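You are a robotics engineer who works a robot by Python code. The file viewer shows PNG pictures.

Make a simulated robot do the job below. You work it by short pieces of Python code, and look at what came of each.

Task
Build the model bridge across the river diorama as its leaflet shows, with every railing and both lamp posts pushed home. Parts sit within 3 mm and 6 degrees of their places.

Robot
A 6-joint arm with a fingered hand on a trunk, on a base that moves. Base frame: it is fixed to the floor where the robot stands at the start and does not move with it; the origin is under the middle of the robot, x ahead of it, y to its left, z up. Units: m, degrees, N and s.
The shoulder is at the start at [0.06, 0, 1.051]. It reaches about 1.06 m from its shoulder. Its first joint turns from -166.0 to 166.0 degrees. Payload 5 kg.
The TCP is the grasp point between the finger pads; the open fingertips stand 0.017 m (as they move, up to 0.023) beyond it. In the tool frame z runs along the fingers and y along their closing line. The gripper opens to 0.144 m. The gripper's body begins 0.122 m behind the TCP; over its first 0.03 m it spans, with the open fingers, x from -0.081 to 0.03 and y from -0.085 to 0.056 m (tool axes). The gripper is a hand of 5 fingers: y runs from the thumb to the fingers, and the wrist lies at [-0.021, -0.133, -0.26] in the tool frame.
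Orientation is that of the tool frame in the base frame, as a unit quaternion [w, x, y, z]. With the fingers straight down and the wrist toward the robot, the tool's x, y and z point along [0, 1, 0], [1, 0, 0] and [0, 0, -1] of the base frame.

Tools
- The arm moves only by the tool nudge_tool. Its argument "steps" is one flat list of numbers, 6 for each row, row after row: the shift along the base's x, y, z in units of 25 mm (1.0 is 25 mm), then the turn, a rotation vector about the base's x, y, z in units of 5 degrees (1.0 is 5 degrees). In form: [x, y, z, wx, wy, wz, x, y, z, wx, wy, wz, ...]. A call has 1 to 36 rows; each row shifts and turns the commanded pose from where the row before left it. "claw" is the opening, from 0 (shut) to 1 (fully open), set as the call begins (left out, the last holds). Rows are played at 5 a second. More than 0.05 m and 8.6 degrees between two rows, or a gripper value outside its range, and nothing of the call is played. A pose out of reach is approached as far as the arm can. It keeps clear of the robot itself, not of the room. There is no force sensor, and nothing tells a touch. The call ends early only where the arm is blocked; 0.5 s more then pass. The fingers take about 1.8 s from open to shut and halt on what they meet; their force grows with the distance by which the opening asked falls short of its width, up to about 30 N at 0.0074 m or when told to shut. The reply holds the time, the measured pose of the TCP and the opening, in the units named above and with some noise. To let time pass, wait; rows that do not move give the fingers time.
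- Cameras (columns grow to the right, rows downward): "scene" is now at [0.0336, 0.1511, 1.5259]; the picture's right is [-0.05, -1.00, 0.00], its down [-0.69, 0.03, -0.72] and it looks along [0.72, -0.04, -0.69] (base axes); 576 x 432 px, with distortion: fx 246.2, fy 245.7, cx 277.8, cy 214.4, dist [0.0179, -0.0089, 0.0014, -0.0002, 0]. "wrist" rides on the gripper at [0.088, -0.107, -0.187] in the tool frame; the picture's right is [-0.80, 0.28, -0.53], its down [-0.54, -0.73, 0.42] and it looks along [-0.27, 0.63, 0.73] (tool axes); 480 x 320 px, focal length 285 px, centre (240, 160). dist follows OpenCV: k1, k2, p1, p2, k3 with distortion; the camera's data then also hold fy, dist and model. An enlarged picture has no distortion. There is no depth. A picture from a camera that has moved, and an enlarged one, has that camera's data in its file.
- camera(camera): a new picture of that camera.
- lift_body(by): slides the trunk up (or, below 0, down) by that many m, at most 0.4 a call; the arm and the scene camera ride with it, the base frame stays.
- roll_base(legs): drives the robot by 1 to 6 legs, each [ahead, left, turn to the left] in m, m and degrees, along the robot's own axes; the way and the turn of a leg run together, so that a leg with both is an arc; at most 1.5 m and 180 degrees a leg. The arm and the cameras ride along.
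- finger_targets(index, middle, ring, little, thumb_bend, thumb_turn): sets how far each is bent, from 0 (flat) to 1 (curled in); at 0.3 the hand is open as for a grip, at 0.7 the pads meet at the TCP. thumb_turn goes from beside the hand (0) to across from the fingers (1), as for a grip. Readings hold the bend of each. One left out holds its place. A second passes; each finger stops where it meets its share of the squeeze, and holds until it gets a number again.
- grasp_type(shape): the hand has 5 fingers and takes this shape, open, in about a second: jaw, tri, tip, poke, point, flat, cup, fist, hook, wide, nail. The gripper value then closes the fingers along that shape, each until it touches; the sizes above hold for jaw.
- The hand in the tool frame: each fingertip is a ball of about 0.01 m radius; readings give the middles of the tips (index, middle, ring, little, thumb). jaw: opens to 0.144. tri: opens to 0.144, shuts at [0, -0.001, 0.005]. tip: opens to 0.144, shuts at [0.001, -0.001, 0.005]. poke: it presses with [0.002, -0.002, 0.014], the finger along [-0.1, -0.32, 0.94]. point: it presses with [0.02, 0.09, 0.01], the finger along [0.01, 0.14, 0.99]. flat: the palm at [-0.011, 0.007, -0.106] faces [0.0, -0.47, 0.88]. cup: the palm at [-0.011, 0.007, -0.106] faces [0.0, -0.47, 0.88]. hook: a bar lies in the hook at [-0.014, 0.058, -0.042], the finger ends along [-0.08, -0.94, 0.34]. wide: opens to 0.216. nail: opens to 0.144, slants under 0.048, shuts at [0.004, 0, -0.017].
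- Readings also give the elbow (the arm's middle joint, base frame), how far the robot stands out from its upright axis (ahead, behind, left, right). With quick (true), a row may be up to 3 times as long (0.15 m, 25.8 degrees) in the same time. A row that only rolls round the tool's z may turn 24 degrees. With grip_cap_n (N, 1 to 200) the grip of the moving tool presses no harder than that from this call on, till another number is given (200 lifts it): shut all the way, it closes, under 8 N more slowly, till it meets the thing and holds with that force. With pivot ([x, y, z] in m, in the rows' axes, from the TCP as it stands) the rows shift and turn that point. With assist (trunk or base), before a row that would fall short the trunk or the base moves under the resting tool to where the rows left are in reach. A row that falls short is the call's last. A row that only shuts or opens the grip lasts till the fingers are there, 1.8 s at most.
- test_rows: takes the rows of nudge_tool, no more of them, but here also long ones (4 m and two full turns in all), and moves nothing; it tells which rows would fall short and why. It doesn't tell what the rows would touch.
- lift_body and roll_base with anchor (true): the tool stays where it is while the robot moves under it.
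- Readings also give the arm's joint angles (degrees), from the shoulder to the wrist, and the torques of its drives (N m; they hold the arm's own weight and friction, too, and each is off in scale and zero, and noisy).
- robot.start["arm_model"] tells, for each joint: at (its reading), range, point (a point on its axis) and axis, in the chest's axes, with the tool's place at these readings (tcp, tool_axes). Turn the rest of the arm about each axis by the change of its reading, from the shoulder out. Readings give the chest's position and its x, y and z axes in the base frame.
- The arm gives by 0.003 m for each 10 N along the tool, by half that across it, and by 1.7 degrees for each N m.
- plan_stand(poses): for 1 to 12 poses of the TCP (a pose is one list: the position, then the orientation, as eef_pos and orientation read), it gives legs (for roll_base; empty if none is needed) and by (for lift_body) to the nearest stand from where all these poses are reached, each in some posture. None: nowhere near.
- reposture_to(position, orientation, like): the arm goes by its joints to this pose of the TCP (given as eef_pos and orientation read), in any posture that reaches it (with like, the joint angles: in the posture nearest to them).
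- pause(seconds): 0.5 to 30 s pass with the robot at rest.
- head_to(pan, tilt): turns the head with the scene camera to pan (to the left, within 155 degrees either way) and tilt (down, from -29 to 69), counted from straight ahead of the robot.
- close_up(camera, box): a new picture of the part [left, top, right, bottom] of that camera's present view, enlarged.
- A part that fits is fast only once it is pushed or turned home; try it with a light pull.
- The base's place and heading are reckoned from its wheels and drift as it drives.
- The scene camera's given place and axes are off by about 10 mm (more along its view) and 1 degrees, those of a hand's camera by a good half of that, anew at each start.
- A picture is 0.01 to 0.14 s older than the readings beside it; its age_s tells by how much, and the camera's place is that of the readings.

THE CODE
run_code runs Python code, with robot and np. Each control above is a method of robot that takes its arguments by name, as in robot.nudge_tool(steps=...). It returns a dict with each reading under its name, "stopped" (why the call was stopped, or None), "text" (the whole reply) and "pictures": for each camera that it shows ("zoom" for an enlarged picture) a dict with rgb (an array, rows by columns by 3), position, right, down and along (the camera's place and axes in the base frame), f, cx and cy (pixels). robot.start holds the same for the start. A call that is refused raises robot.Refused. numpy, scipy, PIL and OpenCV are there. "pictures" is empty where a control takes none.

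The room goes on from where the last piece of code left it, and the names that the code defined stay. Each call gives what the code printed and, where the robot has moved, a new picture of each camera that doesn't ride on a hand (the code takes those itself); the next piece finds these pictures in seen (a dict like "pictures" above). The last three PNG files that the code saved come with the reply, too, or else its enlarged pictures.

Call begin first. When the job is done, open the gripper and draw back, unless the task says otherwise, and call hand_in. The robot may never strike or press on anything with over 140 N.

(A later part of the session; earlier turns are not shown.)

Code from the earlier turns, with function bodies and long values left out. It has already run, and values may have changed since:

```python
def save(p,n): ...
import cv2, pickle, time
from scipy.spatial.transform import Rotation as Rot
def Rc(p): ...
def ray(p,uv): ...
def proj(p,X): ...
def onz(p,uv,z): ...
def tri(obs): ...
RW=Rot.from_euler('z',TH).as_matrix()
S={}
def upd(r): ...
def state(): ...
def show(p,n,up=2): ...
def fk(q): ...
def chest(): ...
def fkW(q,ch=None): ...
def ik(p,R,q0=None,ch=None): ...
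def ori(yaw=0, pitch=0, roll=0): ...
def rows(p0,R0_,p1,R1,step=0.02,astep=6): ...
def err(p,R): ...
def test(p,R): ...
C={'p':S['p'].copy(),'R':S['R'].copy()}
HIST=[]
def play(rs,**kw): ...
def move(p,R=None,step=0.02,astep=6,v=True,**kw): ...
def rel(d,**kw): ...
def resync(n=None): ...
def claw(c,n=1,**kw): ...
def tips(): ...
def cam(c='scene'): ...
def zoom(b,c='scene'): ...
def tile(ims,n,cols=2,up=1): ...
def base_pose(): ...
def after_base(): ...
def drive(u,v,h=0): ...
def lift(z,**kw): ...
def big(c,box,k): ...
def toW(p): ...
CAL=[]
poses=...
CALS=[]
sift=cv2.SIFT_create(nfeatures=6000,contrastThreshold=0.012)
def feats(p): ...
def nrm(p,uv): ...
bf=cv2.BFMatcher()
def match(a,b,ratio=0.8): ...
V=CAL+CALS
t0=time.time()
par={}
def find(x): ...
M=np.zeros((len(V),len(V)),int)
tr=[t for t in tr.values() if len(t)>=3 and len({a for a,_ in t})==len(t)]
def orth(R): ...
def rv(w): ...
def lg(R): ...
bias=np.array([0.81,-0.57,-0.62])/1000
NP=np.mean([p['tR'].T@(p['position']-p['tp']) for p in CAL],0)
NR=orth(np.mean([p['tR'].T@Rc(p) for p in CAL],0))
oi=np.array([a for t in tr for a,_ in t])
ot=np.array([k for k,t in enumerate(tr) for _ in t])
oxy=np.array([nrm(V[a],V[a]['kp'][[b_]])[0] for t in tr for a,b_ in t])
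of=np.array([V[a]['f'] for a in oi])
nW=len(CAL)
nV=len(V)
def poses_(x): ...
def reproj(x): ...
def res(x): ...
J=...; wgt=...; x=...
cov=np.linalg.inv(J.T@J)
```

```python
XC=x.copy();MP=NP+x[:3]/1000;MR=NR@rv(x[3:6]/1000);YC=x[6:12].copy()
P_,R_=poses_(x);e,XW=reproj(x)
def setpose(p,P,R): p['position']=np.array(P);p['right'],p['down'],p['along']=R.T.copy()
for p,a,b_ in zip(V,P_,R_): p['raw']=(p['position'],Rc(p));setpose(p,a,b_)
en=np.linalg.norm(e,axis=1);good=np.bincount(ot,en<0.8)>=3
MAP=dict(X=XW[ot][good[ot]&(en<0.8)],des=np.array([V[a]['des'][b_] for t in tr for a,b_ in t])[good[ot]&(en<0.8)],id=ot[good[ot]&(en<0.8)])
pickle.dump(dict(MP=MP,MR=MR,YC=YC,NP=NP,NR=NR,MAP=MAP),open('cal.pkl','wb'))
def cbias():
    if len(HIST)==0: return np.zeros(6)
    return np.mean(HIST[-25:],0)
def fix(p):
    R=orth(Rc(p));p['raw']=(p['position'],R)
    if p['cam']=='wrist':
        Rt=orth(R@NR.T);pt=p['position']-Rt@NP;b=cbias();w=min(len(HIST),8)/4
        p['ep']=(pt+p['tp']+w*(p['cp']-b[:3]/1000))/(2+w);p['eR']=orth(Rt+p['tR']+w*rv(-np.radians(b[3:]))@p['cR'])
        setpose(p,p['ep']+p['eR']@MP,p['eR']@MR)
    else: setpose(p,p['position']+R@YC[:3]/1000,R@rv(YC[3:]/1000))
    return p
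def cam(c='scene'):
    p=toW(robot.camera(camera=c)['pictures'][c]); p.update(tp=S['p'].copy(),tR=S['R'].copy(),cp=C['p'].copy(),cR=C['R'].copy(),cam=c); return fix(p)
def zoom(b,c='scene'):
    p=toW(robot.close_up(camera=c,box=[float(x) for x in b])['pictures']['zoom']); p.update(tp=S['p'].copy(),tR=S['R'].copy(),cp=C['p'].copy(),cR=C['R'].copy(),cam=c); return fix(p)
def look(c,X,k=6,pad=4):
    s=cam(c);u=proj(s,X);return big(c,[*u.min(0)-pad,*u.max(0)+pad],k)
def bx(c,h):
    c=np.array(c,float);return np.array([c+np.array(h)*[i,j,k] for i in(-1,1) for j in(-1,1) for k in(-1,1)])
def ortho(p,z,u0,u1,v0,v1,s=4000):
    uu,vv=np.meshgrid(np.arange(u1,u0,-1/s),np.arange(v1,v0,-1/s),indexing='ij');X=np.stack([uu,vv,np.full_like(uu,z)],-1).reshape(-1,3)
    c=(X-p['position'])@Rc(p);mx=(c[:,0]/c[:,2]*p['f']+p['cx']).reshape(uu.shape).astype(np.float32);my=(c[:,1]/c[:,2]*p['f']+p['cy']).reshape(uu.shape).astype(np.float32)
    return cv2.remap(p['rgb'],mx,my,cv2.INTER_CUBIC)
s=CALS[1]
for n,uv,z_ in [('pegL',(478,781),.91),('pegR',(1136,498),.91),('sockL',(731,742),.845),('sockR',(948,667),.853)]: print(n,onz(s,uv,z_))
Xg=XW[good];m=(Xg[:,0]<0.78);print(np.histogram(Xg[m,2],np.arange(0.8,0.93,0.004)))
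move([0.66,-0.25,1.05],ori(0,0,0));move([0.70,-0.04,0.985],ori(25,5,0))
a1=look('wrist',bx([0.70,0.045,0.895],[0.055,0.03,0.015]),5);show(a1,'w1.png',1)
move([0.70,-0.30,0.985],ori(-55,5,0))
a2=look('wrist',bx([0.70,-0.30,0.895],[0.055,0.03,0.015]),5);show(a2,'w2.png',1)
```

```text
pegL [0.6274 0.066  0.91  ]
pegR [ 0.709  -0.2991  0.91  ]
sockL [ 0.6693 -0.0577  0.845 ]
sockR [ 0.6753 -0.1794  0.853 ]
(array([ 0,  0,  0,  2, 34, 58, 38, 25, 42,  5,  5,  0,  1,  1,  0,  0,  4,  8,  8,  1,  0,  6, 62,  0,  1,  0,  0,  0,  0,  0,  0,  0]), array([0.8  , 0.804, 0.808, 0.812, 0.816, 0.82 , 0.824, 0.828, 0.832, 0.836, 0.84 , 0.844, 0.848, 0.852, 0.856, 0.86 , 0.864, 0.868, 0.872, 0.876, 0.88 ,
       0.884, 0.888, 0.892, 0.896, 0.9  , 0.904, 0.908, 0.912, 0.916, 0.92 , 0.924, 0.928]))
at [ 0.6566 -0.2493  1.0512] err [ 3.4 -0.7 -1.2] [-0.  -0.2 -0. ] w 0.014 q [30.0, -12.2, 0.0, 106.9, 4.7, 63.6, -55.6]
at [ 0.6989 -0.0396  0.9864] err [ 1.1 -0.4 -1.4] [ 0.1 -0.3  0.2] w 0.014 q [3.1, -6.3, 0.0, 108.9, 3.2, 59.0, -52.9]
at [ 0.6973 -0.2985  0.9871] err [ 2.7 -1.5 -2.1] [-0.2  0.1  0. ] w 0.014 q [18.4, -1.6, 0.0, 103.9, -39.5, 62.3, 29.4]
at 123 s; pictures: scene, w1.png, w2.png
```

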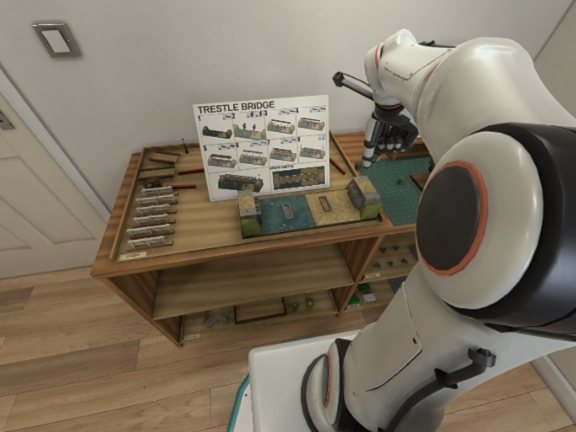

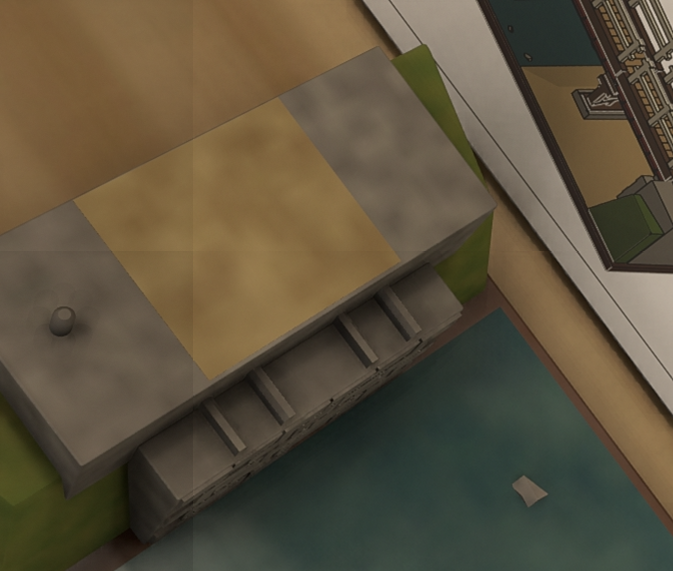

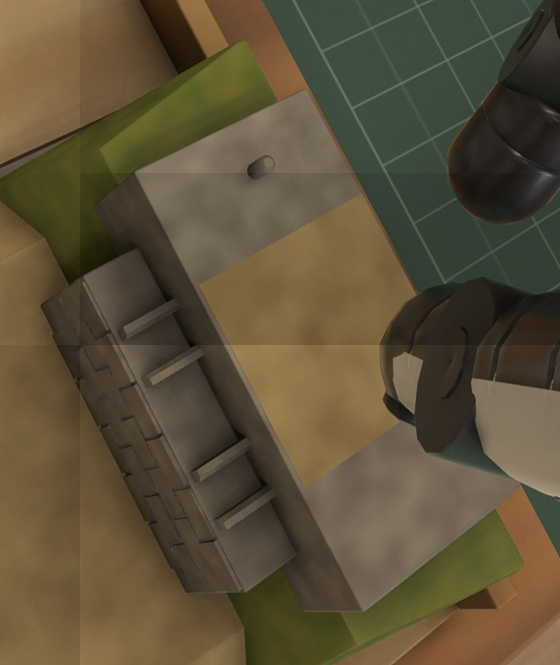

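```python
s=CALS[1];c0=CAL[0]
for n,o in dict(Rbi=[(s,(1084,497)),(a2,(136,169))],Rbo=[(s,(1157,480)),(a2,(303,89))],Rfi=[(s,(1172,616)),(a2,(362,608))],Rfo=[(s,(1251,594)),(a2,(520,488))],
 Rl_bi=[(s,(1069,543)),(a2,(82,280))],Rl_fi=[(s,(1131,628)),(a2,(243,588))],Rl_fo=[(s,(1157,621)),(a2,(295,556))],
 Lbo=[(s,(406,662)),(a1,(378,45))],Lbi=[(s,(498,641)),(a1,(496,208))],Lfi=[(s,(535,787)),(a1,(80,465))],pegL=[(s,(477,773)),(a1,(64,314))],pegR=[(s,(1136,489)),(a2,(268,161))],
 sL1=[(s,(692,703)),(c0,(202,465))],sL2=[(s,(735,692)),(c0,(254,494))],sL3=[(s,(770,775)),(c0,(153,617))],sL4=[(s,(725,786)),(c0,(89,590))],
 sR1=[(s,(905,629)),(c0,(470,597))],sR2=[(s,(943,621)),(c0,(513,620))],sR3=[(s,(991,699)),(c0,(447,752))],sR4=[(s,(950,709)),(c0,(394,729))],leafR=[(s,(962,568)),(c0,(609,569))]).items(): print(n,*tri(o))
show(ortho(a2,0.873,0.63,0.73,-0.30,-0.25,10000),'o1.png',1)
```

```text
Rbi [ 0.7437 -0.2882  0.8875] [0.9, 0.9]
Rbo [ 0.7439 -0.3337  0.8874] [0.5, 0.5]
Rfi [ 0.6403 -0.2893  0.8876] [0.8, 0.8]
Rfo [ 0.6403 -0.335   0.889 ] [0.5, 0.5]
Rl_bi [ 0.7283 -0.2734  0.87  ] [0.6, 0.6]
Rl_fi [ 0.6544 -0.2749  0.8705] [0.5, 0.5]
Rl_fo [ 0.6535 -0.2887  0.8717] [0.4, 0.4]
Lbo [0.7391 0.0889 0.8862] [0.6, 0.6]
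Lbi [0.7398 0.0426 0.885 ] [0.0, 0.0]
Lfi [0.6354 0.0422 0.8873] [0.6, 0.6]
pegL [0.6471 0.0666 0.8938] [0.3, 0.3]
pegR [ 0.732  -0.3133  0.8953] [0.5, 0.5]
sL1 [ 0.7219 -0.049   0.8244] [0.2, 0.2]
sL2 [ 0.7211 -0.0729  0.8257] [0.4, 0.4]
sL3 [ 0.6568 -0.0735  0.8268] [0.4, 0.4]
sL4 [ 0.6551 -0.0498  0.8288] [0.4, 0.4]
sR1 [ 0.7225 -0.1732  0.8399] [0.3, 0.3]
sR2 [ 0.7239 -0.1962  0.8375] [0.1, 0.1]
sR3 [ 0.6574 -0.1968  0.8401] [0.6, 0.6]
sR4 [ 0.6553 -0.1727  0.843 ] [0.3, 0.3]
leafR [ 0.791  -0.2359  0.8093] [0.6, 0.6]
at 123 s; pictures: o1.png
```

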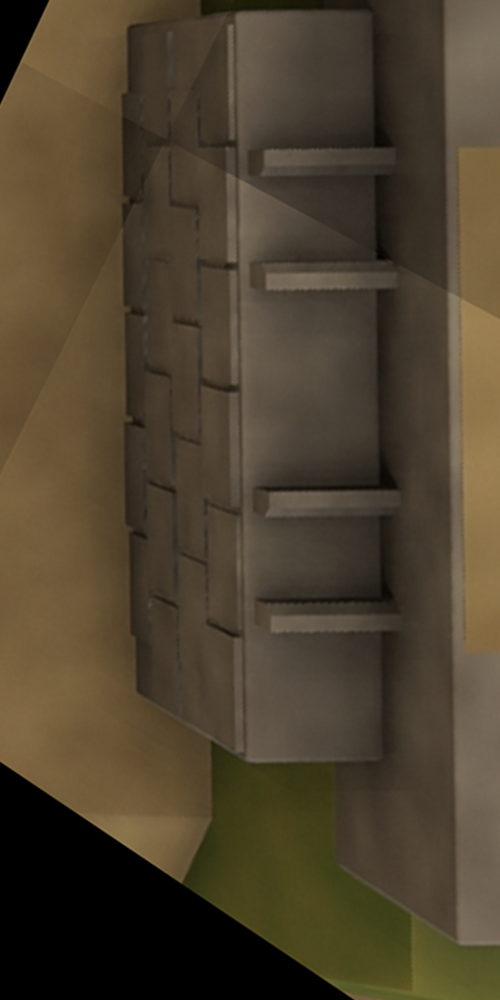

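```python
from scipy.ndimage import map_coordinates, gaussian_filter
EDG=[]
for ax in range(3):
    o=[a for a in range(3) if a!=ax]
    for s1_ in(-1,1):
        for s2_ in(-1,1):
            a=np.zeros(3);a[o[0]]=s1_;a[o[1]]=s2_;b=a.copy();a[ax]=-1;b[ax]=1;EDG.append((a,b,ax))
def B(x0,x1,y0,y1,z0,z1,use='all'):
    return dict(c=np.array([x0+x1,y0+y1,z0+z1])/2000,h=np.abs([x1-x0,y1-y0,z1-z0])/2000,R=np.eye(3),use=use)
def place(bs,p,R): return [dict(b,c=R@b['c']+p,R=R@b['R']) for b in bs]
def usable(b,a,bb,ax):
    u=b['use']
    if u=='none': return False
    if u=='all': return True
    top=ax!=2 and a[2]>0;bot=ax!=2 and a[2]<0
    if callable(u): return u(a,ax)
    return (top and 't' in u) or (ax==2 and 'v' in u) or (bot and 'b' in u)
def hidden(X,o,bs,eps=0.00015):
    hid=np.zeros(len(X),bool)
    for b in bs:
        if (b['h']<=eps).any(): continue
        Xl=(X-b['c'])@b['R'];ol=(o-b['c'])@b['R'];d=ol-Xl;h=b['h']-eps
        with np.errstate(divide='ignore',invalid='ignore'):
            t1=(-h-Xl)/d;t2=(h-Xl)/d
        tn=np.nanmax(np.minimum(t1,t2),1);tf=np.nanmin(np.maximum(t1,t2),1)
        hid|=(tn<tf)&(tf>0)&(tn<1)
    return hid
def samples(bs,sp):
    I=[];L=[];T=[]
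    for i,b in enumerate(bs):
        for a,bb,ax in EDG:
            if not usable(b,a,bb,ax): continue
            n=int(2*b['h'][ax]/sp)
            if n<1: continue
            for t in (np.arange(n)+.5)/n: I.append(i);L.append(a+(bb-a)*t);T.append(np.eye(3)[ax])
    return np.array(I),np.array(L),np.array(T)
def spts(bs,I,L):
    c=np.array([b['c'] for b in bs]);h=np.array([b['h'] for b in bs]);R=np.array([b['R'] for b in bs])
    return c[I]+np.einsum('nij,nj->ni',R[I],L*h[I])
def pj(p,X,d=None):
    P=p['position'];R=Rc(p)
    if d is not None: R=rv(d[3:]/1000)@R;P=P+d[:3]/1000
    c=(X-P)@R;return c[:,:2]/c[:,2:]*p['f']+[p['cx'],p['cy']]
def handmask(p,uv):
    if p['cam']!='wrist': return np.zeros(len(uv),bool)
    b=(uv-[p['cx'],p['cy']])/p['f']*285+[240,160]
    poly=np.array([(480,60),(325,65),(315,88),(262,148),(262,215),(250,250),(268,290),(300,305),(410,262),(480,320)],np.float32)
    m=np.array([cv2.pointPolygonTest(poly,(float(x),float(y)),False)>=0 for x,y in b])
    tp=p.get('tips')
    if tp is not None:
        for t,k,r0,r1 in [(tp[0],(300,125),14,22),(tp[1],(300,150),13,20),(tp[4],(262,255),17,26)]:
            c=(np.array(t)-MP)@MR;a=c[:2]/c[2]*285+[240,160];k=np.array(k,float);s=np.clip((b-a)@(k-a)/((k-a)@(k-a)),0,1)
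            m|=np.linalg.norm(b-a-s[:,None]*(k-a),axis=1)<r0+(r1-r0)*s
    return m
def prep(p):
    if 'g' not in p: p['g']=np.stack([gaussian_filter(np.sqrt(p['rgb'][...,i].astype(np.float32)+4)*16,0.7) for i in range(3)])
    return p['g']
def visible(p,bs,I,L,T,occ=()):
    X=spts(bs,I,L);uv=pj(p,X);h,w=p['rgb'].shape[:2]
    ok=(uv[:,0]>6)&(uv[:,0]<w-7)&(uv[:,1]>6)&(uv[:,1]<h-7)&((X-p['position'])@p['along']>0.02)
    ok[ok]&=~hidden(X[ok],p['position'],list(bs)+list(occ))
    if ok.any(): ok[ok]&=~handmask(p,uv[ok])
    if 'mask' in p and ok.any(): ok[ok]&=~p['mask'](uv[ok])
    return ok,X,uv
def fit(model,x0,views,free=None,rng=(2.0,1.2,0.7,0.5,0.4),sp=0.0015,occ=(),vfree=None,prior=None,thr=1.5,v=True):
    x=dict(x0);free=list(x0) if free is None else free;views=[dict(q,g=prep(q)) for q in views];DV=np.zeros((len(views),6));prior=prior or {}
    for rg in rng:
        bs=model(x);I,L,T=samples(bs,sp);Rb=np.array([b['R'] for b in bs]);obs=[]
        for k,p in enumerate(views):
            ok,X,_=visible(p,bs,I,L,T,occ)
            if ok.sum()<3: obs.append(None);continue
            X=X[ok];uv=pj(p,X,DV[k]);tg=pj(p,X+1e-4*np.einsum('nij,nj->ni',Rb[I[ok]],T[ok]),DV[k])-uv;tg/=np.linalg.norm(tg,axis=1)[:,None]+1e-12;n=np.c_[-tg[:,1],tg[:,0]]
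            ppm=p['f']/np.median((X-p['position'])@p['along'])/1000;W=max(rg*ppm,1.5);s=np.arange(-np.ceil(W)-1,np.ceil(W)+1.1,0.5);pr=0
            for a in np.linspace(-1,1,5)*max(1,min(3,sp*500*ppm)):
                q=uv[:,None]+n[:,None]*s[None,:,None]+tg[:,None]*a
                pr=pr+np.stack([map_coordinates(g,[q[...,1],q[...,0]],order=1,mode='nearest') for g in p['g']],-1)/5
            gm=np.linalg.norm(pr[:,2:]-pr[:,:-2],axis=-1)/1.73;s=s[1:-1]
            pk=np.zeros_like(gm,bool);pk[:,1:-1]=(gm[:,1:-1]>=gm[:,:-2])&(gm[:,1:-1]>gm[:,2:])
            sc=np.sqrt(gm)*pk*np.exp(-0.5*(s/(W*0.8))**2);j=np.clip(sc.argmax(1),1,len(s)-2);ii=np.arange(len(j));g0,g1,g2=gm[ii,j-1],gm[ii,j],gm[ii,j+1]
            off=s[j]+0.25*np.clip((g0-g2)/np.minimum(g0-2*g1+g2,-1e-6),-1,1);w=np.clip((g1-thr)/4,0,1)*(sc.max(1)>0)
            obs.append((ok,uv+n*off[:,None],n,np.sqrt(w)*p.get('w',1),W,ppm))
        nf=len(free)
        def rf(y):
            xx=dict(x,**dict(zip(free,y[:nf])));X=spts(model(xx),I,L);D=y[nf:].reshape(-1,6) if vfree else DV
            return [np.einsum('ij,ij->i',pj(p,X[o[0]],D[k])-o[1],o[2]) for k,(p,o) in enumerate(zip(views,obs)) if o is not None]
        oo=[o for o in obs if o is not None];w0=np.concatenate([o[3] for o in oo]);sc=np.concatenate([np.full(len(o[3]),max(0.6,o[4]/3)) for o in oo])
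        y=np.r_[[x[f] for f in free],DV.ravel() if vfree else []];y0=np.r_[[x0[f] for f in free],np.zeros(DV.size) if vfree else []]
        sg=np.r_[[prior.get(f,30) for f in free],np.tile([vfree[0]]*3+[vfree[1]]*3,len(views)) if vfree else []]
        r0=np.concatenate(rf(y));J=np.stack([(np.concatenate(rf(y+np.eye(len(y))[k]*0.01))-r0)/0.01 for k in range(len(y))],1);dy=np.zeros(len(y))
        for it in range(6):
            r=r0+J@dy;w=w0**2/(1+(r/(sc*(2 if it==0 else 1)))**2)/2.0**2;Hs=J.T@(J*w[:,None])+np.diag(1/sg**2)
            dy=-np.linalg.solve(Hs,J.T@(w*r0)+(y-y0)/sg**2)
        y=y+dy;x.update(zip(free,map(float,y[:nf])))
        if vfree: DV=y[nf:].reshape(-1,6)
    sd=np.sqrt(np.diag(np.linalg.inv(Hs)));r=r0+J@dy
    fit.DV=DV;fit.q=float(np.sum((np.abs(r)<1)*(w0>0.3))/len(r));fit.sd=dict(zip(free,sd))
    if v: print({f:f'{x[f]:.2f}±{s_:.2f}' for f,s_ in zip(free,sd)},'n',len(r),'inl',round(fit.q,2))
    return x
def over(p,bs,occ=(),up=1,col=(0,255,0),d=None,sp=0.0008,crop=None,gain=1.0,pts=None):
    if d is not None: p=dict(p);setpose(p,p['position']+d[:3]/1000,rv(d[3:]/1000)@Rc(p))
    im=p['rgb'] if gain==1 else np.clip((p['rgb']/255.)**(1/gain)*255,0,255).astype(np.uint8)
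    im=cv2.resize(im,None,fx=up,fy=up,interpolation=cv2.INTER_CUBIC) if up!=1 else im.copy();uv=None
    if len(bs):
        I,L,T=samples(bs,sp);ok,X,uv=visible(p,bs,I,L,T,occ);uv=(uv[ok]+.5)*up-.5
        for x_,y_ in uv: im[int(round(y_)),int(round(x_))]=col
    if pts is not None:
        for x_,y_ in (pj(p,np.atleast_2d(pts))+.5)*up-.5: cv2.drawMarker(im,(int(round(x_)),int(round(y_))),(0,255,255),cv2.MARKER_CROSS,9,1)
    if crop is not None and uv is not None and len(uv):
        a=np.maximum(uv.min(0)-crop,0).astype(int);b=(uv.max(0)+crop).astype(int);im=im[a[1]:b[1],a[0]:b[0]]
    return im
def pose6(x): return np.array([x['u'],x['v'],x['z']])/1000,Rot.from_euler('ZYX',[x['yaw'],x.get('ry',0),x.get('rx',0)],degrees=True).as_matrix()
def dio_l(x):
    bs=[]
    for s in(-1,1):
        bs.append(B(-x['Xa'],x['Xa'],s*x['Ya'],s*x['Yb'],x['za']-15,x['za'],'tv'))
        bs.append(B(-x['Xa'],x['Xa'],s*x['Ya'],s*x['Yb'],0,x['za']-15,'none'))
        bs.append(B(-x['Xl'],x['Xl'],s*x['Yl'],s*x['Ya'],15,x['zl'],'t'))
    for s,zt in((1,x['z1']),(-1,x['z2'])):
        y=s*x['Ys'];a,b,t=x['sx'],x['sy'],x['t']
        for k in(-1,1):
            bs.append(B(-a-t,a+t,y+k*b,y+k*(b+t),zt-5,zt,'t'));bs.append(B(k*a,k*(a+t),y-b,y+b,zt-5,zt,lambda a_,ax:ax==1 and a_[2]>0))
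    return bs
def dio(x): return place(dio_l(x),*pose6(x))
DX=dict(u=689.8,v=-123.2,z=810.,yaw=0.65,Xa=52,Ya=165.5,Yb=211.5,za=77.3,Xl=37,Yl=151.5,zl=60.5,Ys=61.8,sx=30,sy=9,t=3,z1=17,z2=30)
VV=CAL+[a1,a2]+CALS
DX=fit(dio,DX,VV,free=[k for k in DX if k!='z'],rng=(2,1.5,1,0.7,0.5,0.4),vfree=(0.2,0.6),sp=0.002)
print(fit.DV[15:17].round(2))
tile([over(a1,dio(DX),d=fit.DV[15],gain=1.4),over(a2,dio(DX),d=fit.DV[16],gain=1.4)],'o1.png');show(over(CAL[0],dio(DX),d=fit.DV[0],up=2,gain=1.4)[880:1560,100:1100],'o2.png',1)
```

```text
{'u': '688.69±0.08', 'v': '-122.93±0.08', 'yaw': '0.81±0.01', 'Xa': '51.95±0.03', 'Ya': '165.11±0.06', 'Yb': '211.38±0.07', 'za': '78.14±0.14', 'Xl': '37.98±0.05', 'Yl': '150.23±0.06', 'zl': '59.76±0.16', 'Ys': '62.04±0.03', 'sx': '29.27±0.04', 'sy': '9.28±0.02', 't': '3.17±0.03', 'z1': '16.78±0.17', 'z2': '30.35±0.17'} n 11043 inl 0.92
[[-0.31  0.13 -0.04  0.32  0.92  0.32]
 [-0.12  0.43 -0.03  1.19  0.37 -0.23]]
at 123 s; pictures: o1.png, o2.png
```

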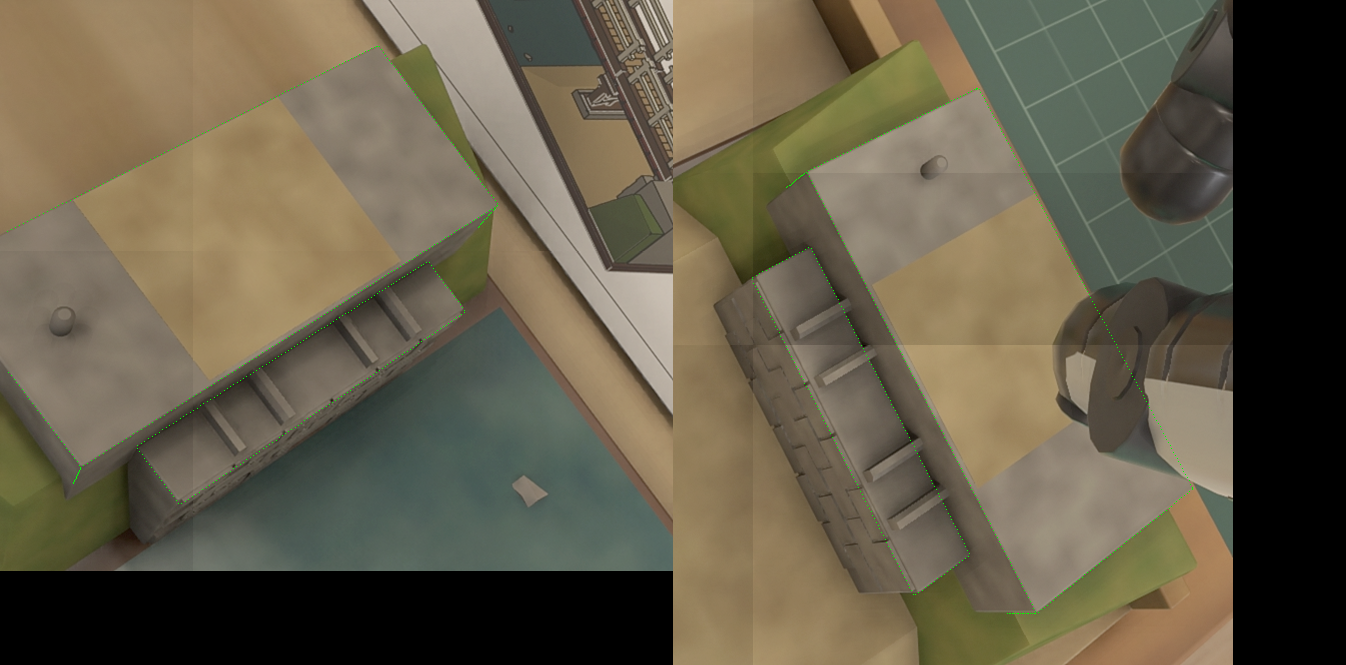

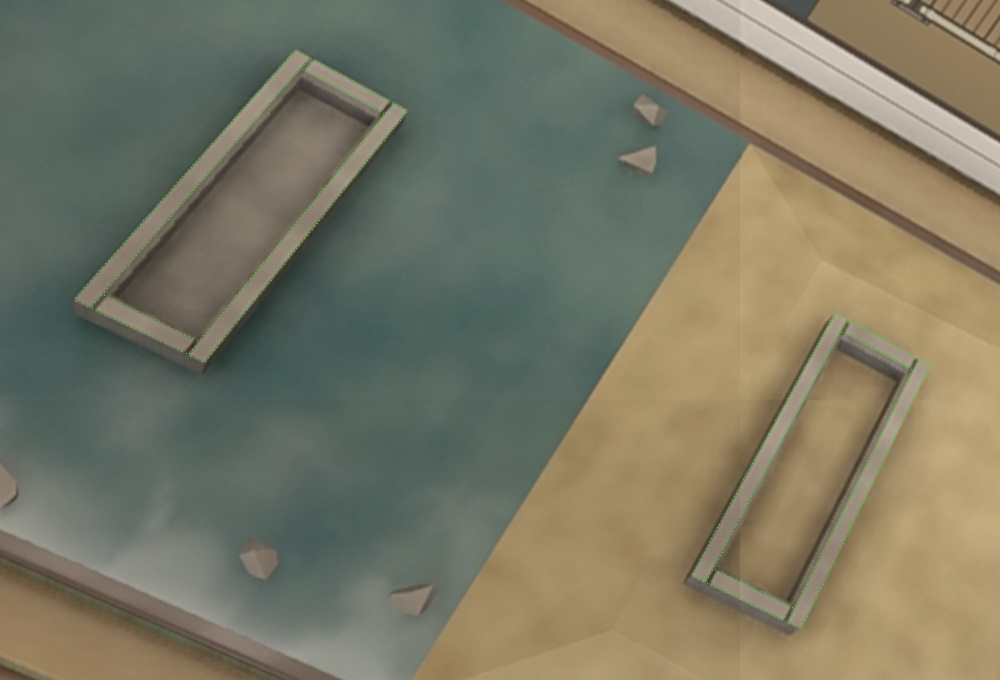

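```python
Xg=XW[good];m=(Xg[:,0]>0.79)&(Xg[:,1]<0.18)&(Xg[:,1]>-0.23)&(np.abs(Xg[:,0]-0.79-(Xg[:,2]-0.81)*0.53)<0.02);Q=Xg[m]
for th in (0.005,0.002,0.001):
    c=Q.mean(0);n=np.linalg.svd(Q-c,full_matrices=False)[2][2];d=(Q-c)@n;Q=Q[np.abs(d)<th]
n=n*np.sign(-n[0]);LN,LC=n,c;print(n,c,len(Q),np.std(d),np.degrees(np.arcsin(n[2])))
def onpl(p,uv,n,c):
    o,d=ray(p,uv);return o+d*((c-o)@n)/(d@n)
s=CALS[1]
LCOR=np.array([onpl(s,uv,LN,LC) for uv in [(59,165),(879,41),(961,566),(243,743)]]);print(LCOR,np.linalg.norm(LCOR-np.roll(LCOR,1,0),axis=1))
print(np.sort(Xg[(Xg[:,2]<0.83)&(Xg[:,1]>0.1)&(Xg[:,0]<0.78),2]).round(4))
move([0.62,-0.10,1.05],ori(0,0,0))
upd(robot.head_to(pan=5,tilt=45));s4=look('scene',[[0.6,0.46,0.81],[1.13,0.46,0.84],[0.6,0.1,0.81],[1.13,0.15,0.88]]);show(s4,'s.png',1)
```

```text
[-0.8669 -0.0107  0.4984] [ 0.8561 -0.0226  0.9392] 2222 0.00036625822568718585 29.895956060634393
[[ 0.931   0.1866  1.074 ]
 [ 0.9364 -0.2326  1.0744]
 [ 0.7871 -0.234   0.8147]
 [ 0.7821  0.1846  0.8149]] [0.2988 0.4192 0.2995 0.4186]
[0.8121]
at [ 0.6176 -0.0978  1.0514] err [ 2.4 -2.2 -1.4] [-0.1 -0.1 -0. ] w 0.014 q [7.6, -26.8, 0.0, 118.7, -10.0, 60.4, -26.4]
at 127 s; pictures: scene, s.png
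```

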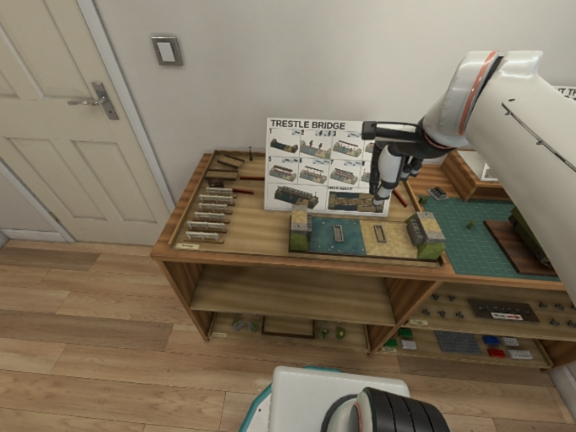

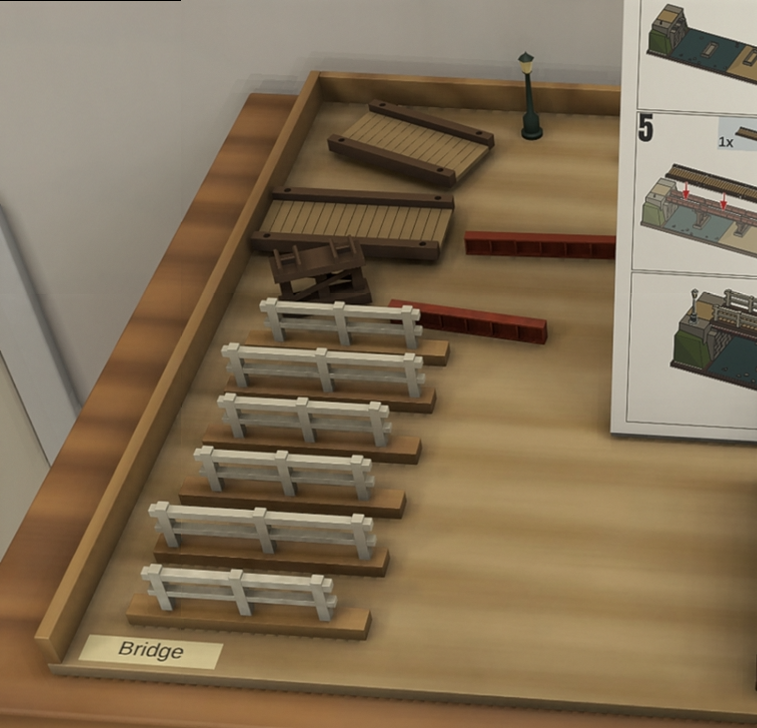

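```python
r=upd(robot.grasp_type(shape='poke'));print(r['fingertips'],r['bend'])
R=ori(-20,-10,0);tipc=tips()[0]
def on_leaf(v,z): return np.array([LC[0]-(LN[1]*(v-LC[1])+LN[2]*(z-LC[2]))/LN[0],v,z])
ct=on_leaf(0.15,0.90)+LN*0.010-R@tipc
print(ct,ik(ct,R))
move(ct+[-0.08,0,0.08],R);move(ct+[-0.012,0,0],R)
pa=look('scene',bx(ct,[0.06,0.06,0.09]));pw=big('wrist',[160,160,320,267],3);tile([pa,pw],'s.png')
```

```text
[[0.0031, 0.0092, 0.007], [-0.0135, -0.0056, -0.064], [-0.0348, -0.0102, -0.0709], [-0.0535, -0.0129, -0.0811], [0.0136, -0.0005, -0.0563]] [0.65, 0.92, 0.92, 0.93, 1.0, 0.96]
[0.812  0.1505 0.9103] (array([-31.9692,  14.7917,   0.    , 100.747 , -67.7125,  52.7868,  70.6817]), np.float64(1.6241326993048135e-13))
at [0.7302 0.1521 0.9911] err [ 1.8 -1.6 -0.8] [-0.  -0.1 -0.2] w 0.0 q [-37.6, 0.7, 0.0, 106.1, -66.1, 64.1, 62.6]
at [0.798  0.1498 0.9117] err [ 2.   0.6 -1.4] [-0.  -0.2 -0.2] w 0.0 q [-32.8, 12.9, 0.0, 103.0, -67.9, 53.2, 71.3]
at 135 s; pictures: scene, s.png
```

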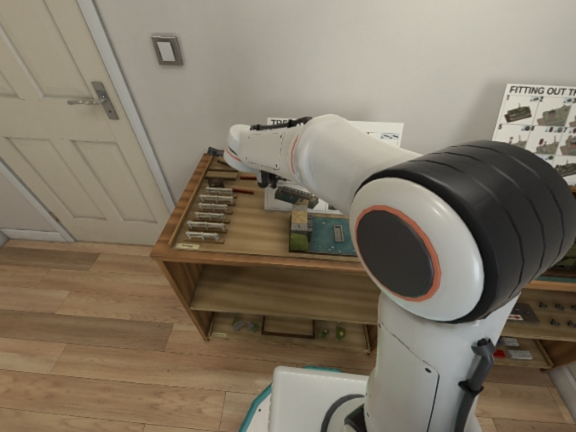

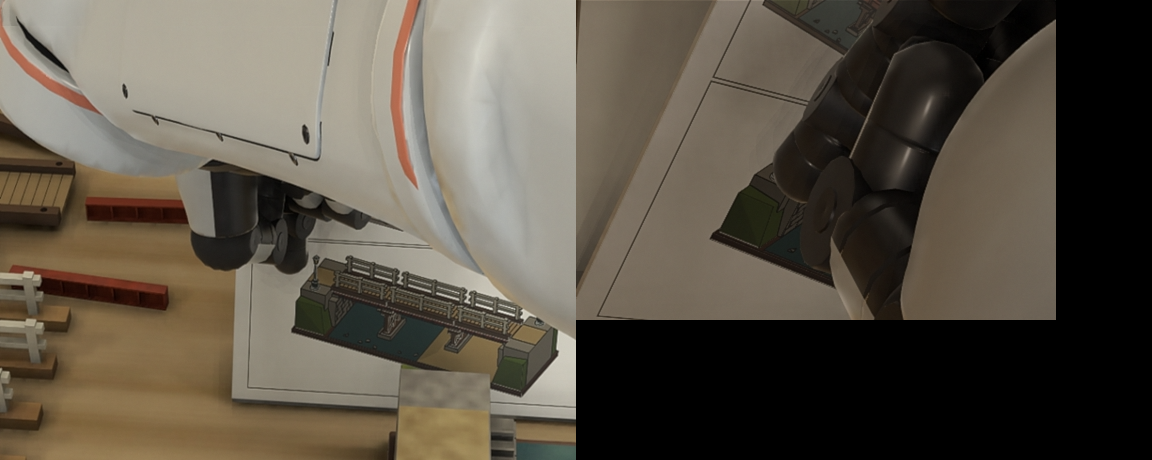

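```python
def shift(a,b,box):
    x0,y0,x1,y1=box;g=lambda p:cv2.cvtColor(p['rgb'][y0:y1,x0:x1],cv2.COLOR_RGB2GRAY).astype(np.float32)
    W=np.eye(2,3,dtype=np.float32)
    try: cc,W=cv2.findTransformECC(g(a),g(b),W,cv2.MOTION_TRANSLATION);return W[:,2].round(2)
    except Exception as e: return None
for i in range(9):
    r=rel([2,0,0],v=False);pb=look('scene',bx(ct,[0.06,0.06,0.09]))
    sh=shift(pa,pb,(220,300,390,420));sr=shift(pa,pb,(0,260,190,340))
    print(round((C['p'][0]-ct[0])*1000,1),sh,sr,err(C['p'],C['R'])[0].round(1),r['fingertips'][0],r['joint torques'])
    if sh is None or abs(sh[1]-sr[1])>2.5 or r['stopped'] or tips()[0][1]<0.006: break
show(pb,'s.png',1.5)
rel([-20,0,10])
```

```text
-10.0 [-0.07 -0.05] [-0.05 -0.02] [ 2.3 -1.  -0.2] [0.0033, 0.0005, 0.0037] [0.96, -33.81, 0.13, -15.27, -1.35, -1.06, 0.06]
at [0.7802 0.1523 0.9218] err [ 1.8 -1.8 -1.5] [-0.  -0.1 -0.2] w 0.0 q [-34.1, 10.0, 0.0, 105.2, -68.3, 54.6, 71.4]
at 136 s; pictures: scene, s.png
```

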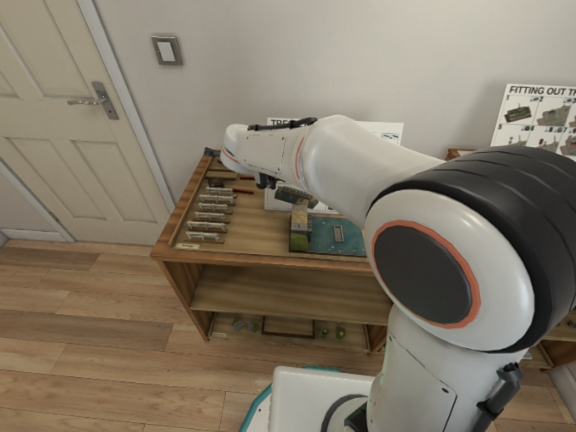

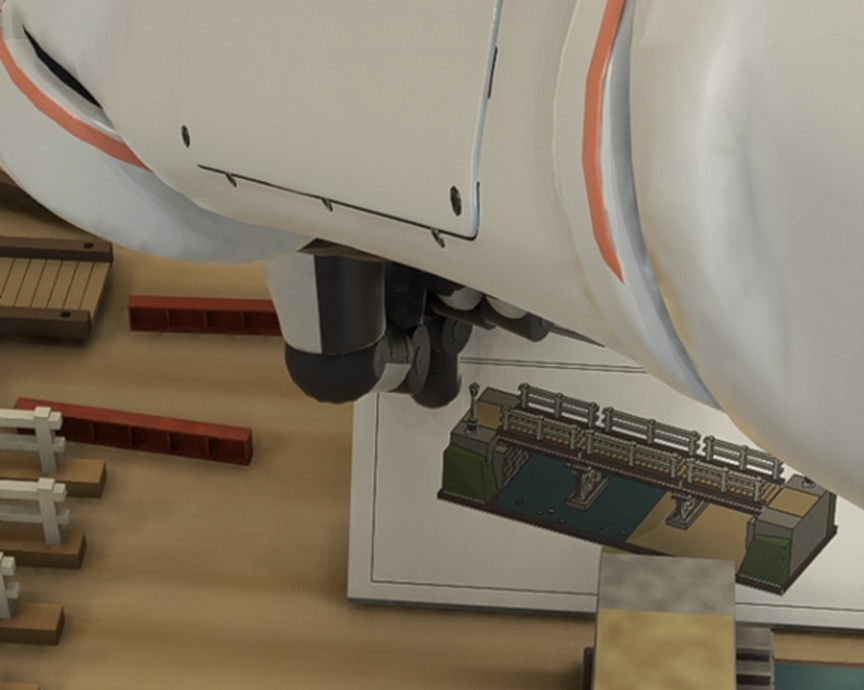

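```python
tipc=tips()[0];print(tipc)
ct=on_leaf(0.15,0.90)+LN*0.010-R@tipc
move(ct+[-0.008,0,0],R)
BOXL=bx(ct,[0.06,0.06,0.09]);pa=look('scene',BOXL)
for i in range(8):
    r=rel([2,0,0],v=False);pb=look('scene',BOXL)
    sh=shift(pa,pb,(220,300,390,420));sr=shift(pa,pb,(0,260,190,340))
    print(round((C['p'][0]-ct[0])*1000,1),sh,sr,err(C['p'],C['R'])[0].round(1),r['fingertips'][0],r['joint torques'])
    if sh is None or abs(sh[1]-sr[1])>2.5 or r['stopped'] or np.linalg.norm(tips()[0]-tipc)>0.002: break
show(pb,'s.png',1.5)
rel([-20,0,10])
```

```text
[0.0033 0.0005 0.0037]
at [0.8103 0.1487 0.9109] err [ 2.2 -1.6 -2.4] [ 0.  -0.3 -0.1] w 0.0 q [-31.8, 14.2, 0.0, 101.4, -67.3, 52.5, 70.4]
-6.0 [0.01 0.01] [-0.02  0.01] [ 1.7 -2.  -1.1] [0.0033, 0.0005, 0.0037] [-0.32, -34.3, 0.64, -15.52, -1.42, -0.88, 0.06]
-4.0 [-0.06 -0.04] [-0.09 -0.03] [ 2.6 -1.9 -0.7] [0.0033, 0.0005, 0.0037] [0.26, -34.5, 0.36, -15.42, -1.36, -0.95, -0.04]
-2.0 [-0.03 -0.04] [-0.06 -0.  ] [ 2.1 -1.1 -0.8] [0.0033, 0.0005, 0.0037] [0.41, -34.5, 0.37, -14.73, -1.18, -0.78, -0.13]
-0.0 [-0.03 -0.05] [-0.04 -0.02] [ 1.9 -2.8 -0.3] [0.0033, 0.0005, 0.0037] [0.33, -35.19, 0.62, -14.91, -1.55, -1.0, 0.11]
2.0 [-0.04 -0.97] [-0.06  0.03] [ 2.4 -2.1  0.4] [0.0028, -0.0006, 0.004] [1.09, -34.99, 0.44, -15.21, -1.45, -0.95, 0.07]
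4.0 [ 0.04 -1.6 ] [0.04 0.02] [ 2.6 -2.3 -1.1] [0.0028, -0.0006, 0.004] [0.97, -35.85, 0.84, -14.5, -1.47, -1.13, 0.03]
6.0 [ -0.15 -10.47] [-0.03 -0.01] [ 1.9 -2.  -1. ] [0.0037, 0.0028, 0.0049] [0.78, -35.44, 0.11, -15.43, -1.47, -1.17, 0.08]
at [0.8045 0.1491 0.9178] err [ 2.1 -1.9  0.7] [ 0.   0.1 -0.2] w 0.0 q [-32.3, 13.0, 0.0, 101.7, -67.3, 53.4, 69.8]
at 142 s; pictures: scene, s.png
```

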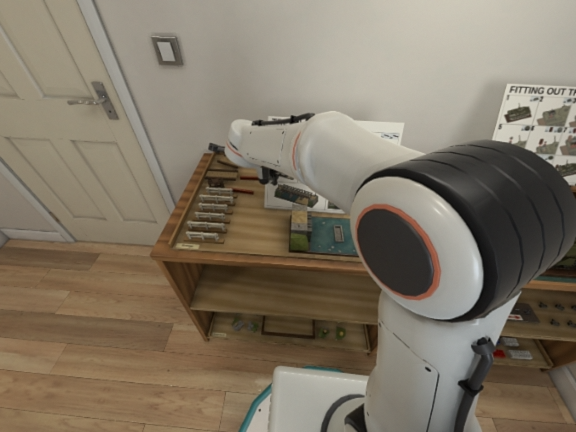

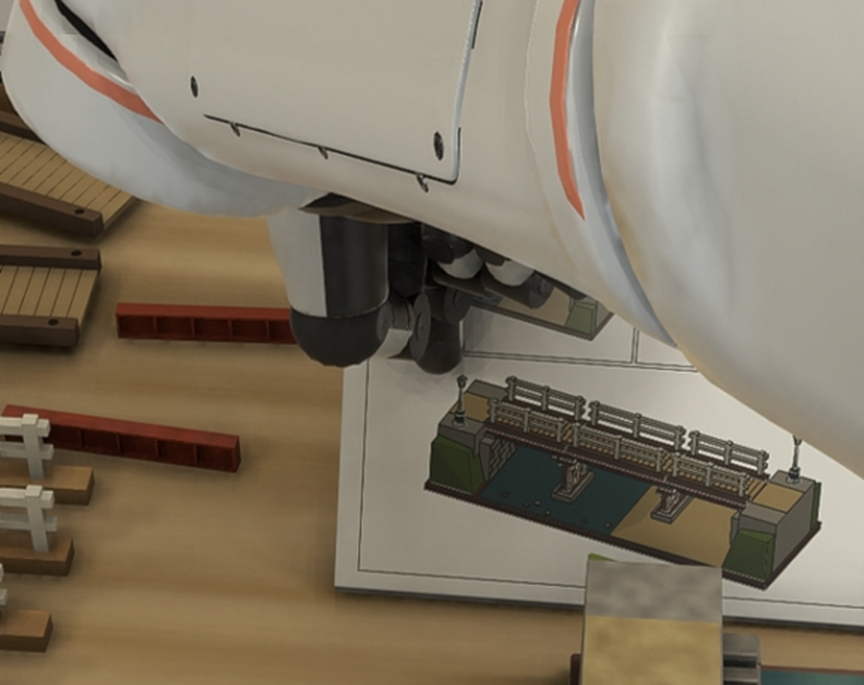

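```python
TW=np.zeros(3)
def toW(p):
    q=dict(p)
    for k in ('right','down','along'): q[k]=RW.T@np.array(p[k])
    q['position']=RW.T@(np.array(p['position'])-TW);q['cx']-=0.5;q['cy']-=0.5;q['tips']=tips()
    return q
def upd(r):
    if 'eef_pos' in r:
        q=r['orientation']; S['R']=RW.T@Rot.from_quat([q[1],q[2],q[3],q[0]]).as_matrix(); S['p']=RW.T@(np.array(r['eef_pos'])-TW); S['r']=r
    return r
def chest():
    r=S['r'];return RW.T@(np.array(r['chest position'])-TW),RW.T@np.array(r['chest axes']).T
def base_pose():
    c,R=chest();return c[0],c[1],np.degrees(np.arctan2(R[1,0],R[0,0]))
D0=np.array([0.6887,-0.1229,0.810])
def reframe(x,pics=()):
    # x: pose of the diorama in the present frame -> make it (D0, yaw 0)
    global RW,TW
    p=np.array([x['u'],x['v'],x['z']])/1000;Rz=Rot.from_euler('z',x['yaw'],degrees=True).as_matrix();t=p-Rz@D0
    TW=TW+RW@t;RW=RW@Rz;C['p']=Rz.T@(C['p']-t);C['R']=Rz.T@C['R'];upd(S['r'])
    for q in pics: setpose(q,Rz.T@(q['position']-t),Rz.T@Rc(q))
    return lambda X:(np.array(X)-t)@Rz
move([0.66,0.10,1.05],ori(0,0,0))
Tf=reframe(DX,VV+[s4]);LCOR=Tf(LCOR);MAP['X']=Tf(MAP['X']);print(LCOR)
DX.update(u=688.7,v=-122.9,yaw=0.)
DBOX=bx(D0+[0,0,0.045],[0.06,0.215,0.04])
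def locate(apply=True,k=6,z=False):
    s=look('scene',DBOX,k);x=dict(DX);best=None
    for du,dv in [(0,0),(5,0),(-5,0),(0,5),(0,-5),(5,5),(-5,-5),(5,-5),(-5,5),(10,0),(-10,0),(0,10),(0,-10)]:
        y=fit(dio,dict(DX,u=DX['u']+du,v=DX['v']+dv),[s],free=['u','v','yaw'],rng=(6,4,3,2,1.2,0.7),sp=0.003,v=False,occ=OCC())
        if best is None or fit.q>best[0]: best=(fit.q,y)
        if fit.q>0.7: break
    x=fit(dio,best[1],[s],free=['u','v','yaw']+(['z'] if z else []),rng=(1,0.7,0.5),sp=0.002,occ=OCC())
    if apply and fit.q>0.4: reframe(x,[s])
    locate.s=s;return x
OCC=lambda:[]
upd(robot.grasp_type(shape='tip'));claw(0.1)
move([0.62,0.0,1.08],ori(0,0,0))
lift(1.10);drive(0.20,0.22);upd(robot.head_to(pan=-10,tilt=50))
move([0.62,0.40,1.2],ori(0,0,0))
x_=locate();show(over(locate.s,dio(DX)),'s.png',1);print(base_pose())
```

```text
at [0.6566 0.1003 1.0521] err [ 3.4 -0.3 -2.1] [ 0.1  0.4 -0. ] w 0.0 q [-26.7, -15.1, 0.0, 109.6, -36.5, 61.8, 17.1]
[[ 0.9354  0.1831  1.074 ]
 [ 0.9348 -0.2361  1.0744]
 [ 0.7855 -0.2354  0.8147]
 [ 0.7864  0.1833  0.8149]]
at [0.6182 0.0028 1.0809] err [ 1.8 -2.8 -0.9] [-0.2 -0.3  0.3] w 0.0146 q [-11.9, -25.8, 0.0, 113.7, -25.7, 65.8, -4.6]
chest [0.1519, -0.0514, 1.0946] None tcp [0.6179 0.0024 1.2273]
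base [ 0.2008  0.2214 -0.068 ] None tcp [0.6772 0.3055 1.2294]
at [0.6184 0.3985 1.1992] err [1.6 1.5 0.8] [0.  0.  0.1] w 0.0146 q [-34.8, -29.1, 0.0, 119.4, -42.6, 70.5, 21.6]
{'u': '689.63±0.19', 'v': '-122.18±0.08', 'yaw': '-0.08±0.07'} n 805 inl 0.56
(np.float64(0.19928816880193637), np.float64(0.21972553350326443), np.float64(0.0006944039513649865))
at 159 s; pictures: scene, s.png
```

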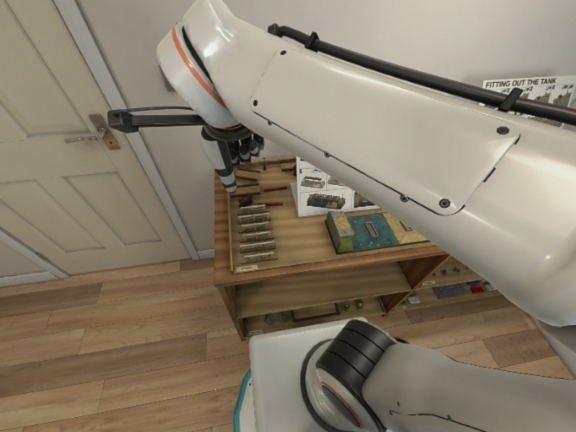

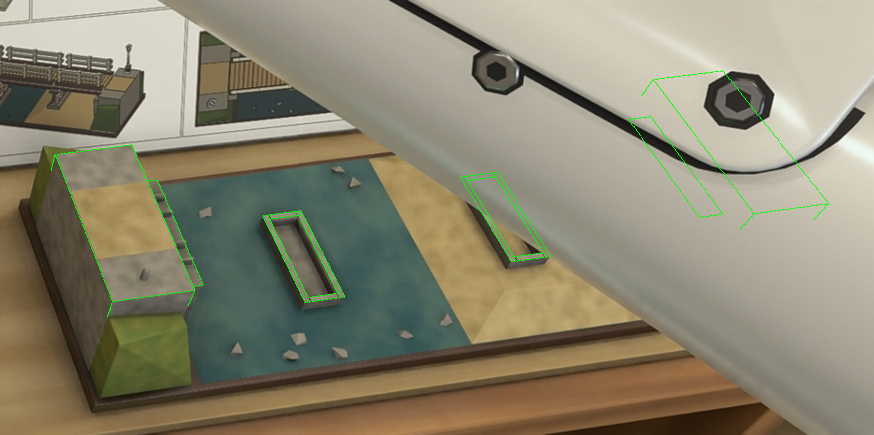

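```python
SV=[]
def shot(p_,o,k=3,box=(0,0,290,320)):
    q,e=ik(np.array(p_),ori(*o))
    if e>0.5: print('unreachable',p_,o,q);return
    move(p_,ori(*o));state();b=big('wrist',list(box),k);SV.append(b);return b
shot([0.70,0.27,0.98],(0,10,0))
shot([0.78,0.28,0.97],(20,10,0))
shot([0.92,0.30,0.99],(0,10,0))
shot([0.90,0.33,0.99],(-50,5,0))
shot([0.98,0.28,1.08],(-50,5,0))
shot([1.0,0.12,1.16],(-45,10,0))
shot([0.99,-0.02,1.16],(-60,5,0))
show(SV[1],'w1.png',1);show(SV[2],'w2.png',1);show(SV[-1],'w3.png',1);print(len(SV))
```

```text
at [0.6986 0.2685 0.9797] err [1.4 1.5 0.3] [-0.4 -0.6  0.1] w 0.0146 q [-4.1, -7.8, 0.0, 131.0, -12.0, 35.2, -2.4]
at [0.7799 0.2782 0.9711] err [ 0.1  1.8 -1.1] [0.2 0.1 0.1] w 0.0146 q [-1.4, 6.6, 0.0, 116.5, 6.0, 37.1, -39.4]
at [0.9199 0.2979 0.989 ] err [0.1 2.1 1. ] [-0.  -0.3  0.2] w 0.0146 q [-5.7, 24.9, 0.0, 88.8, -16.1, 46.0, -3.6]
at [0.8985 0.3293 0.9899] err [1.5 0.7 0.1] [-0.3  0.   0.2] w 0.0146 q [-17.9, 25.8, 0.0, 88.8, -53.8, 67.6, 67.1]
at [0.9789 0.2787 1.0793] err [1.1 1.3 0.7] [-0.5 -0.3  0.1] w 0.0146 q [-11.4, 34.4, 0.0, 62.8, -52.9, 81.8, 45.5]
at [0.9999 0.1185 1.1604] err [ 0.1  1.5 -0.4] [-0.3  0.3  0.3] w 0.0146 q [4.9, 42.1, 0.0, 37.9, -45.7, 94.8, 12.1]
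at [ 0.9879 -0.022   1.1589] err [2.1 2.  1.1] [-0.3  0.   0.1] w 0.015 q [13.6, 44.0, 0.0, 35.9, -50.5, 92.8, 19.3]
7
at 178 s; pictures: scene, w1.png, w2.png, w3.png
```

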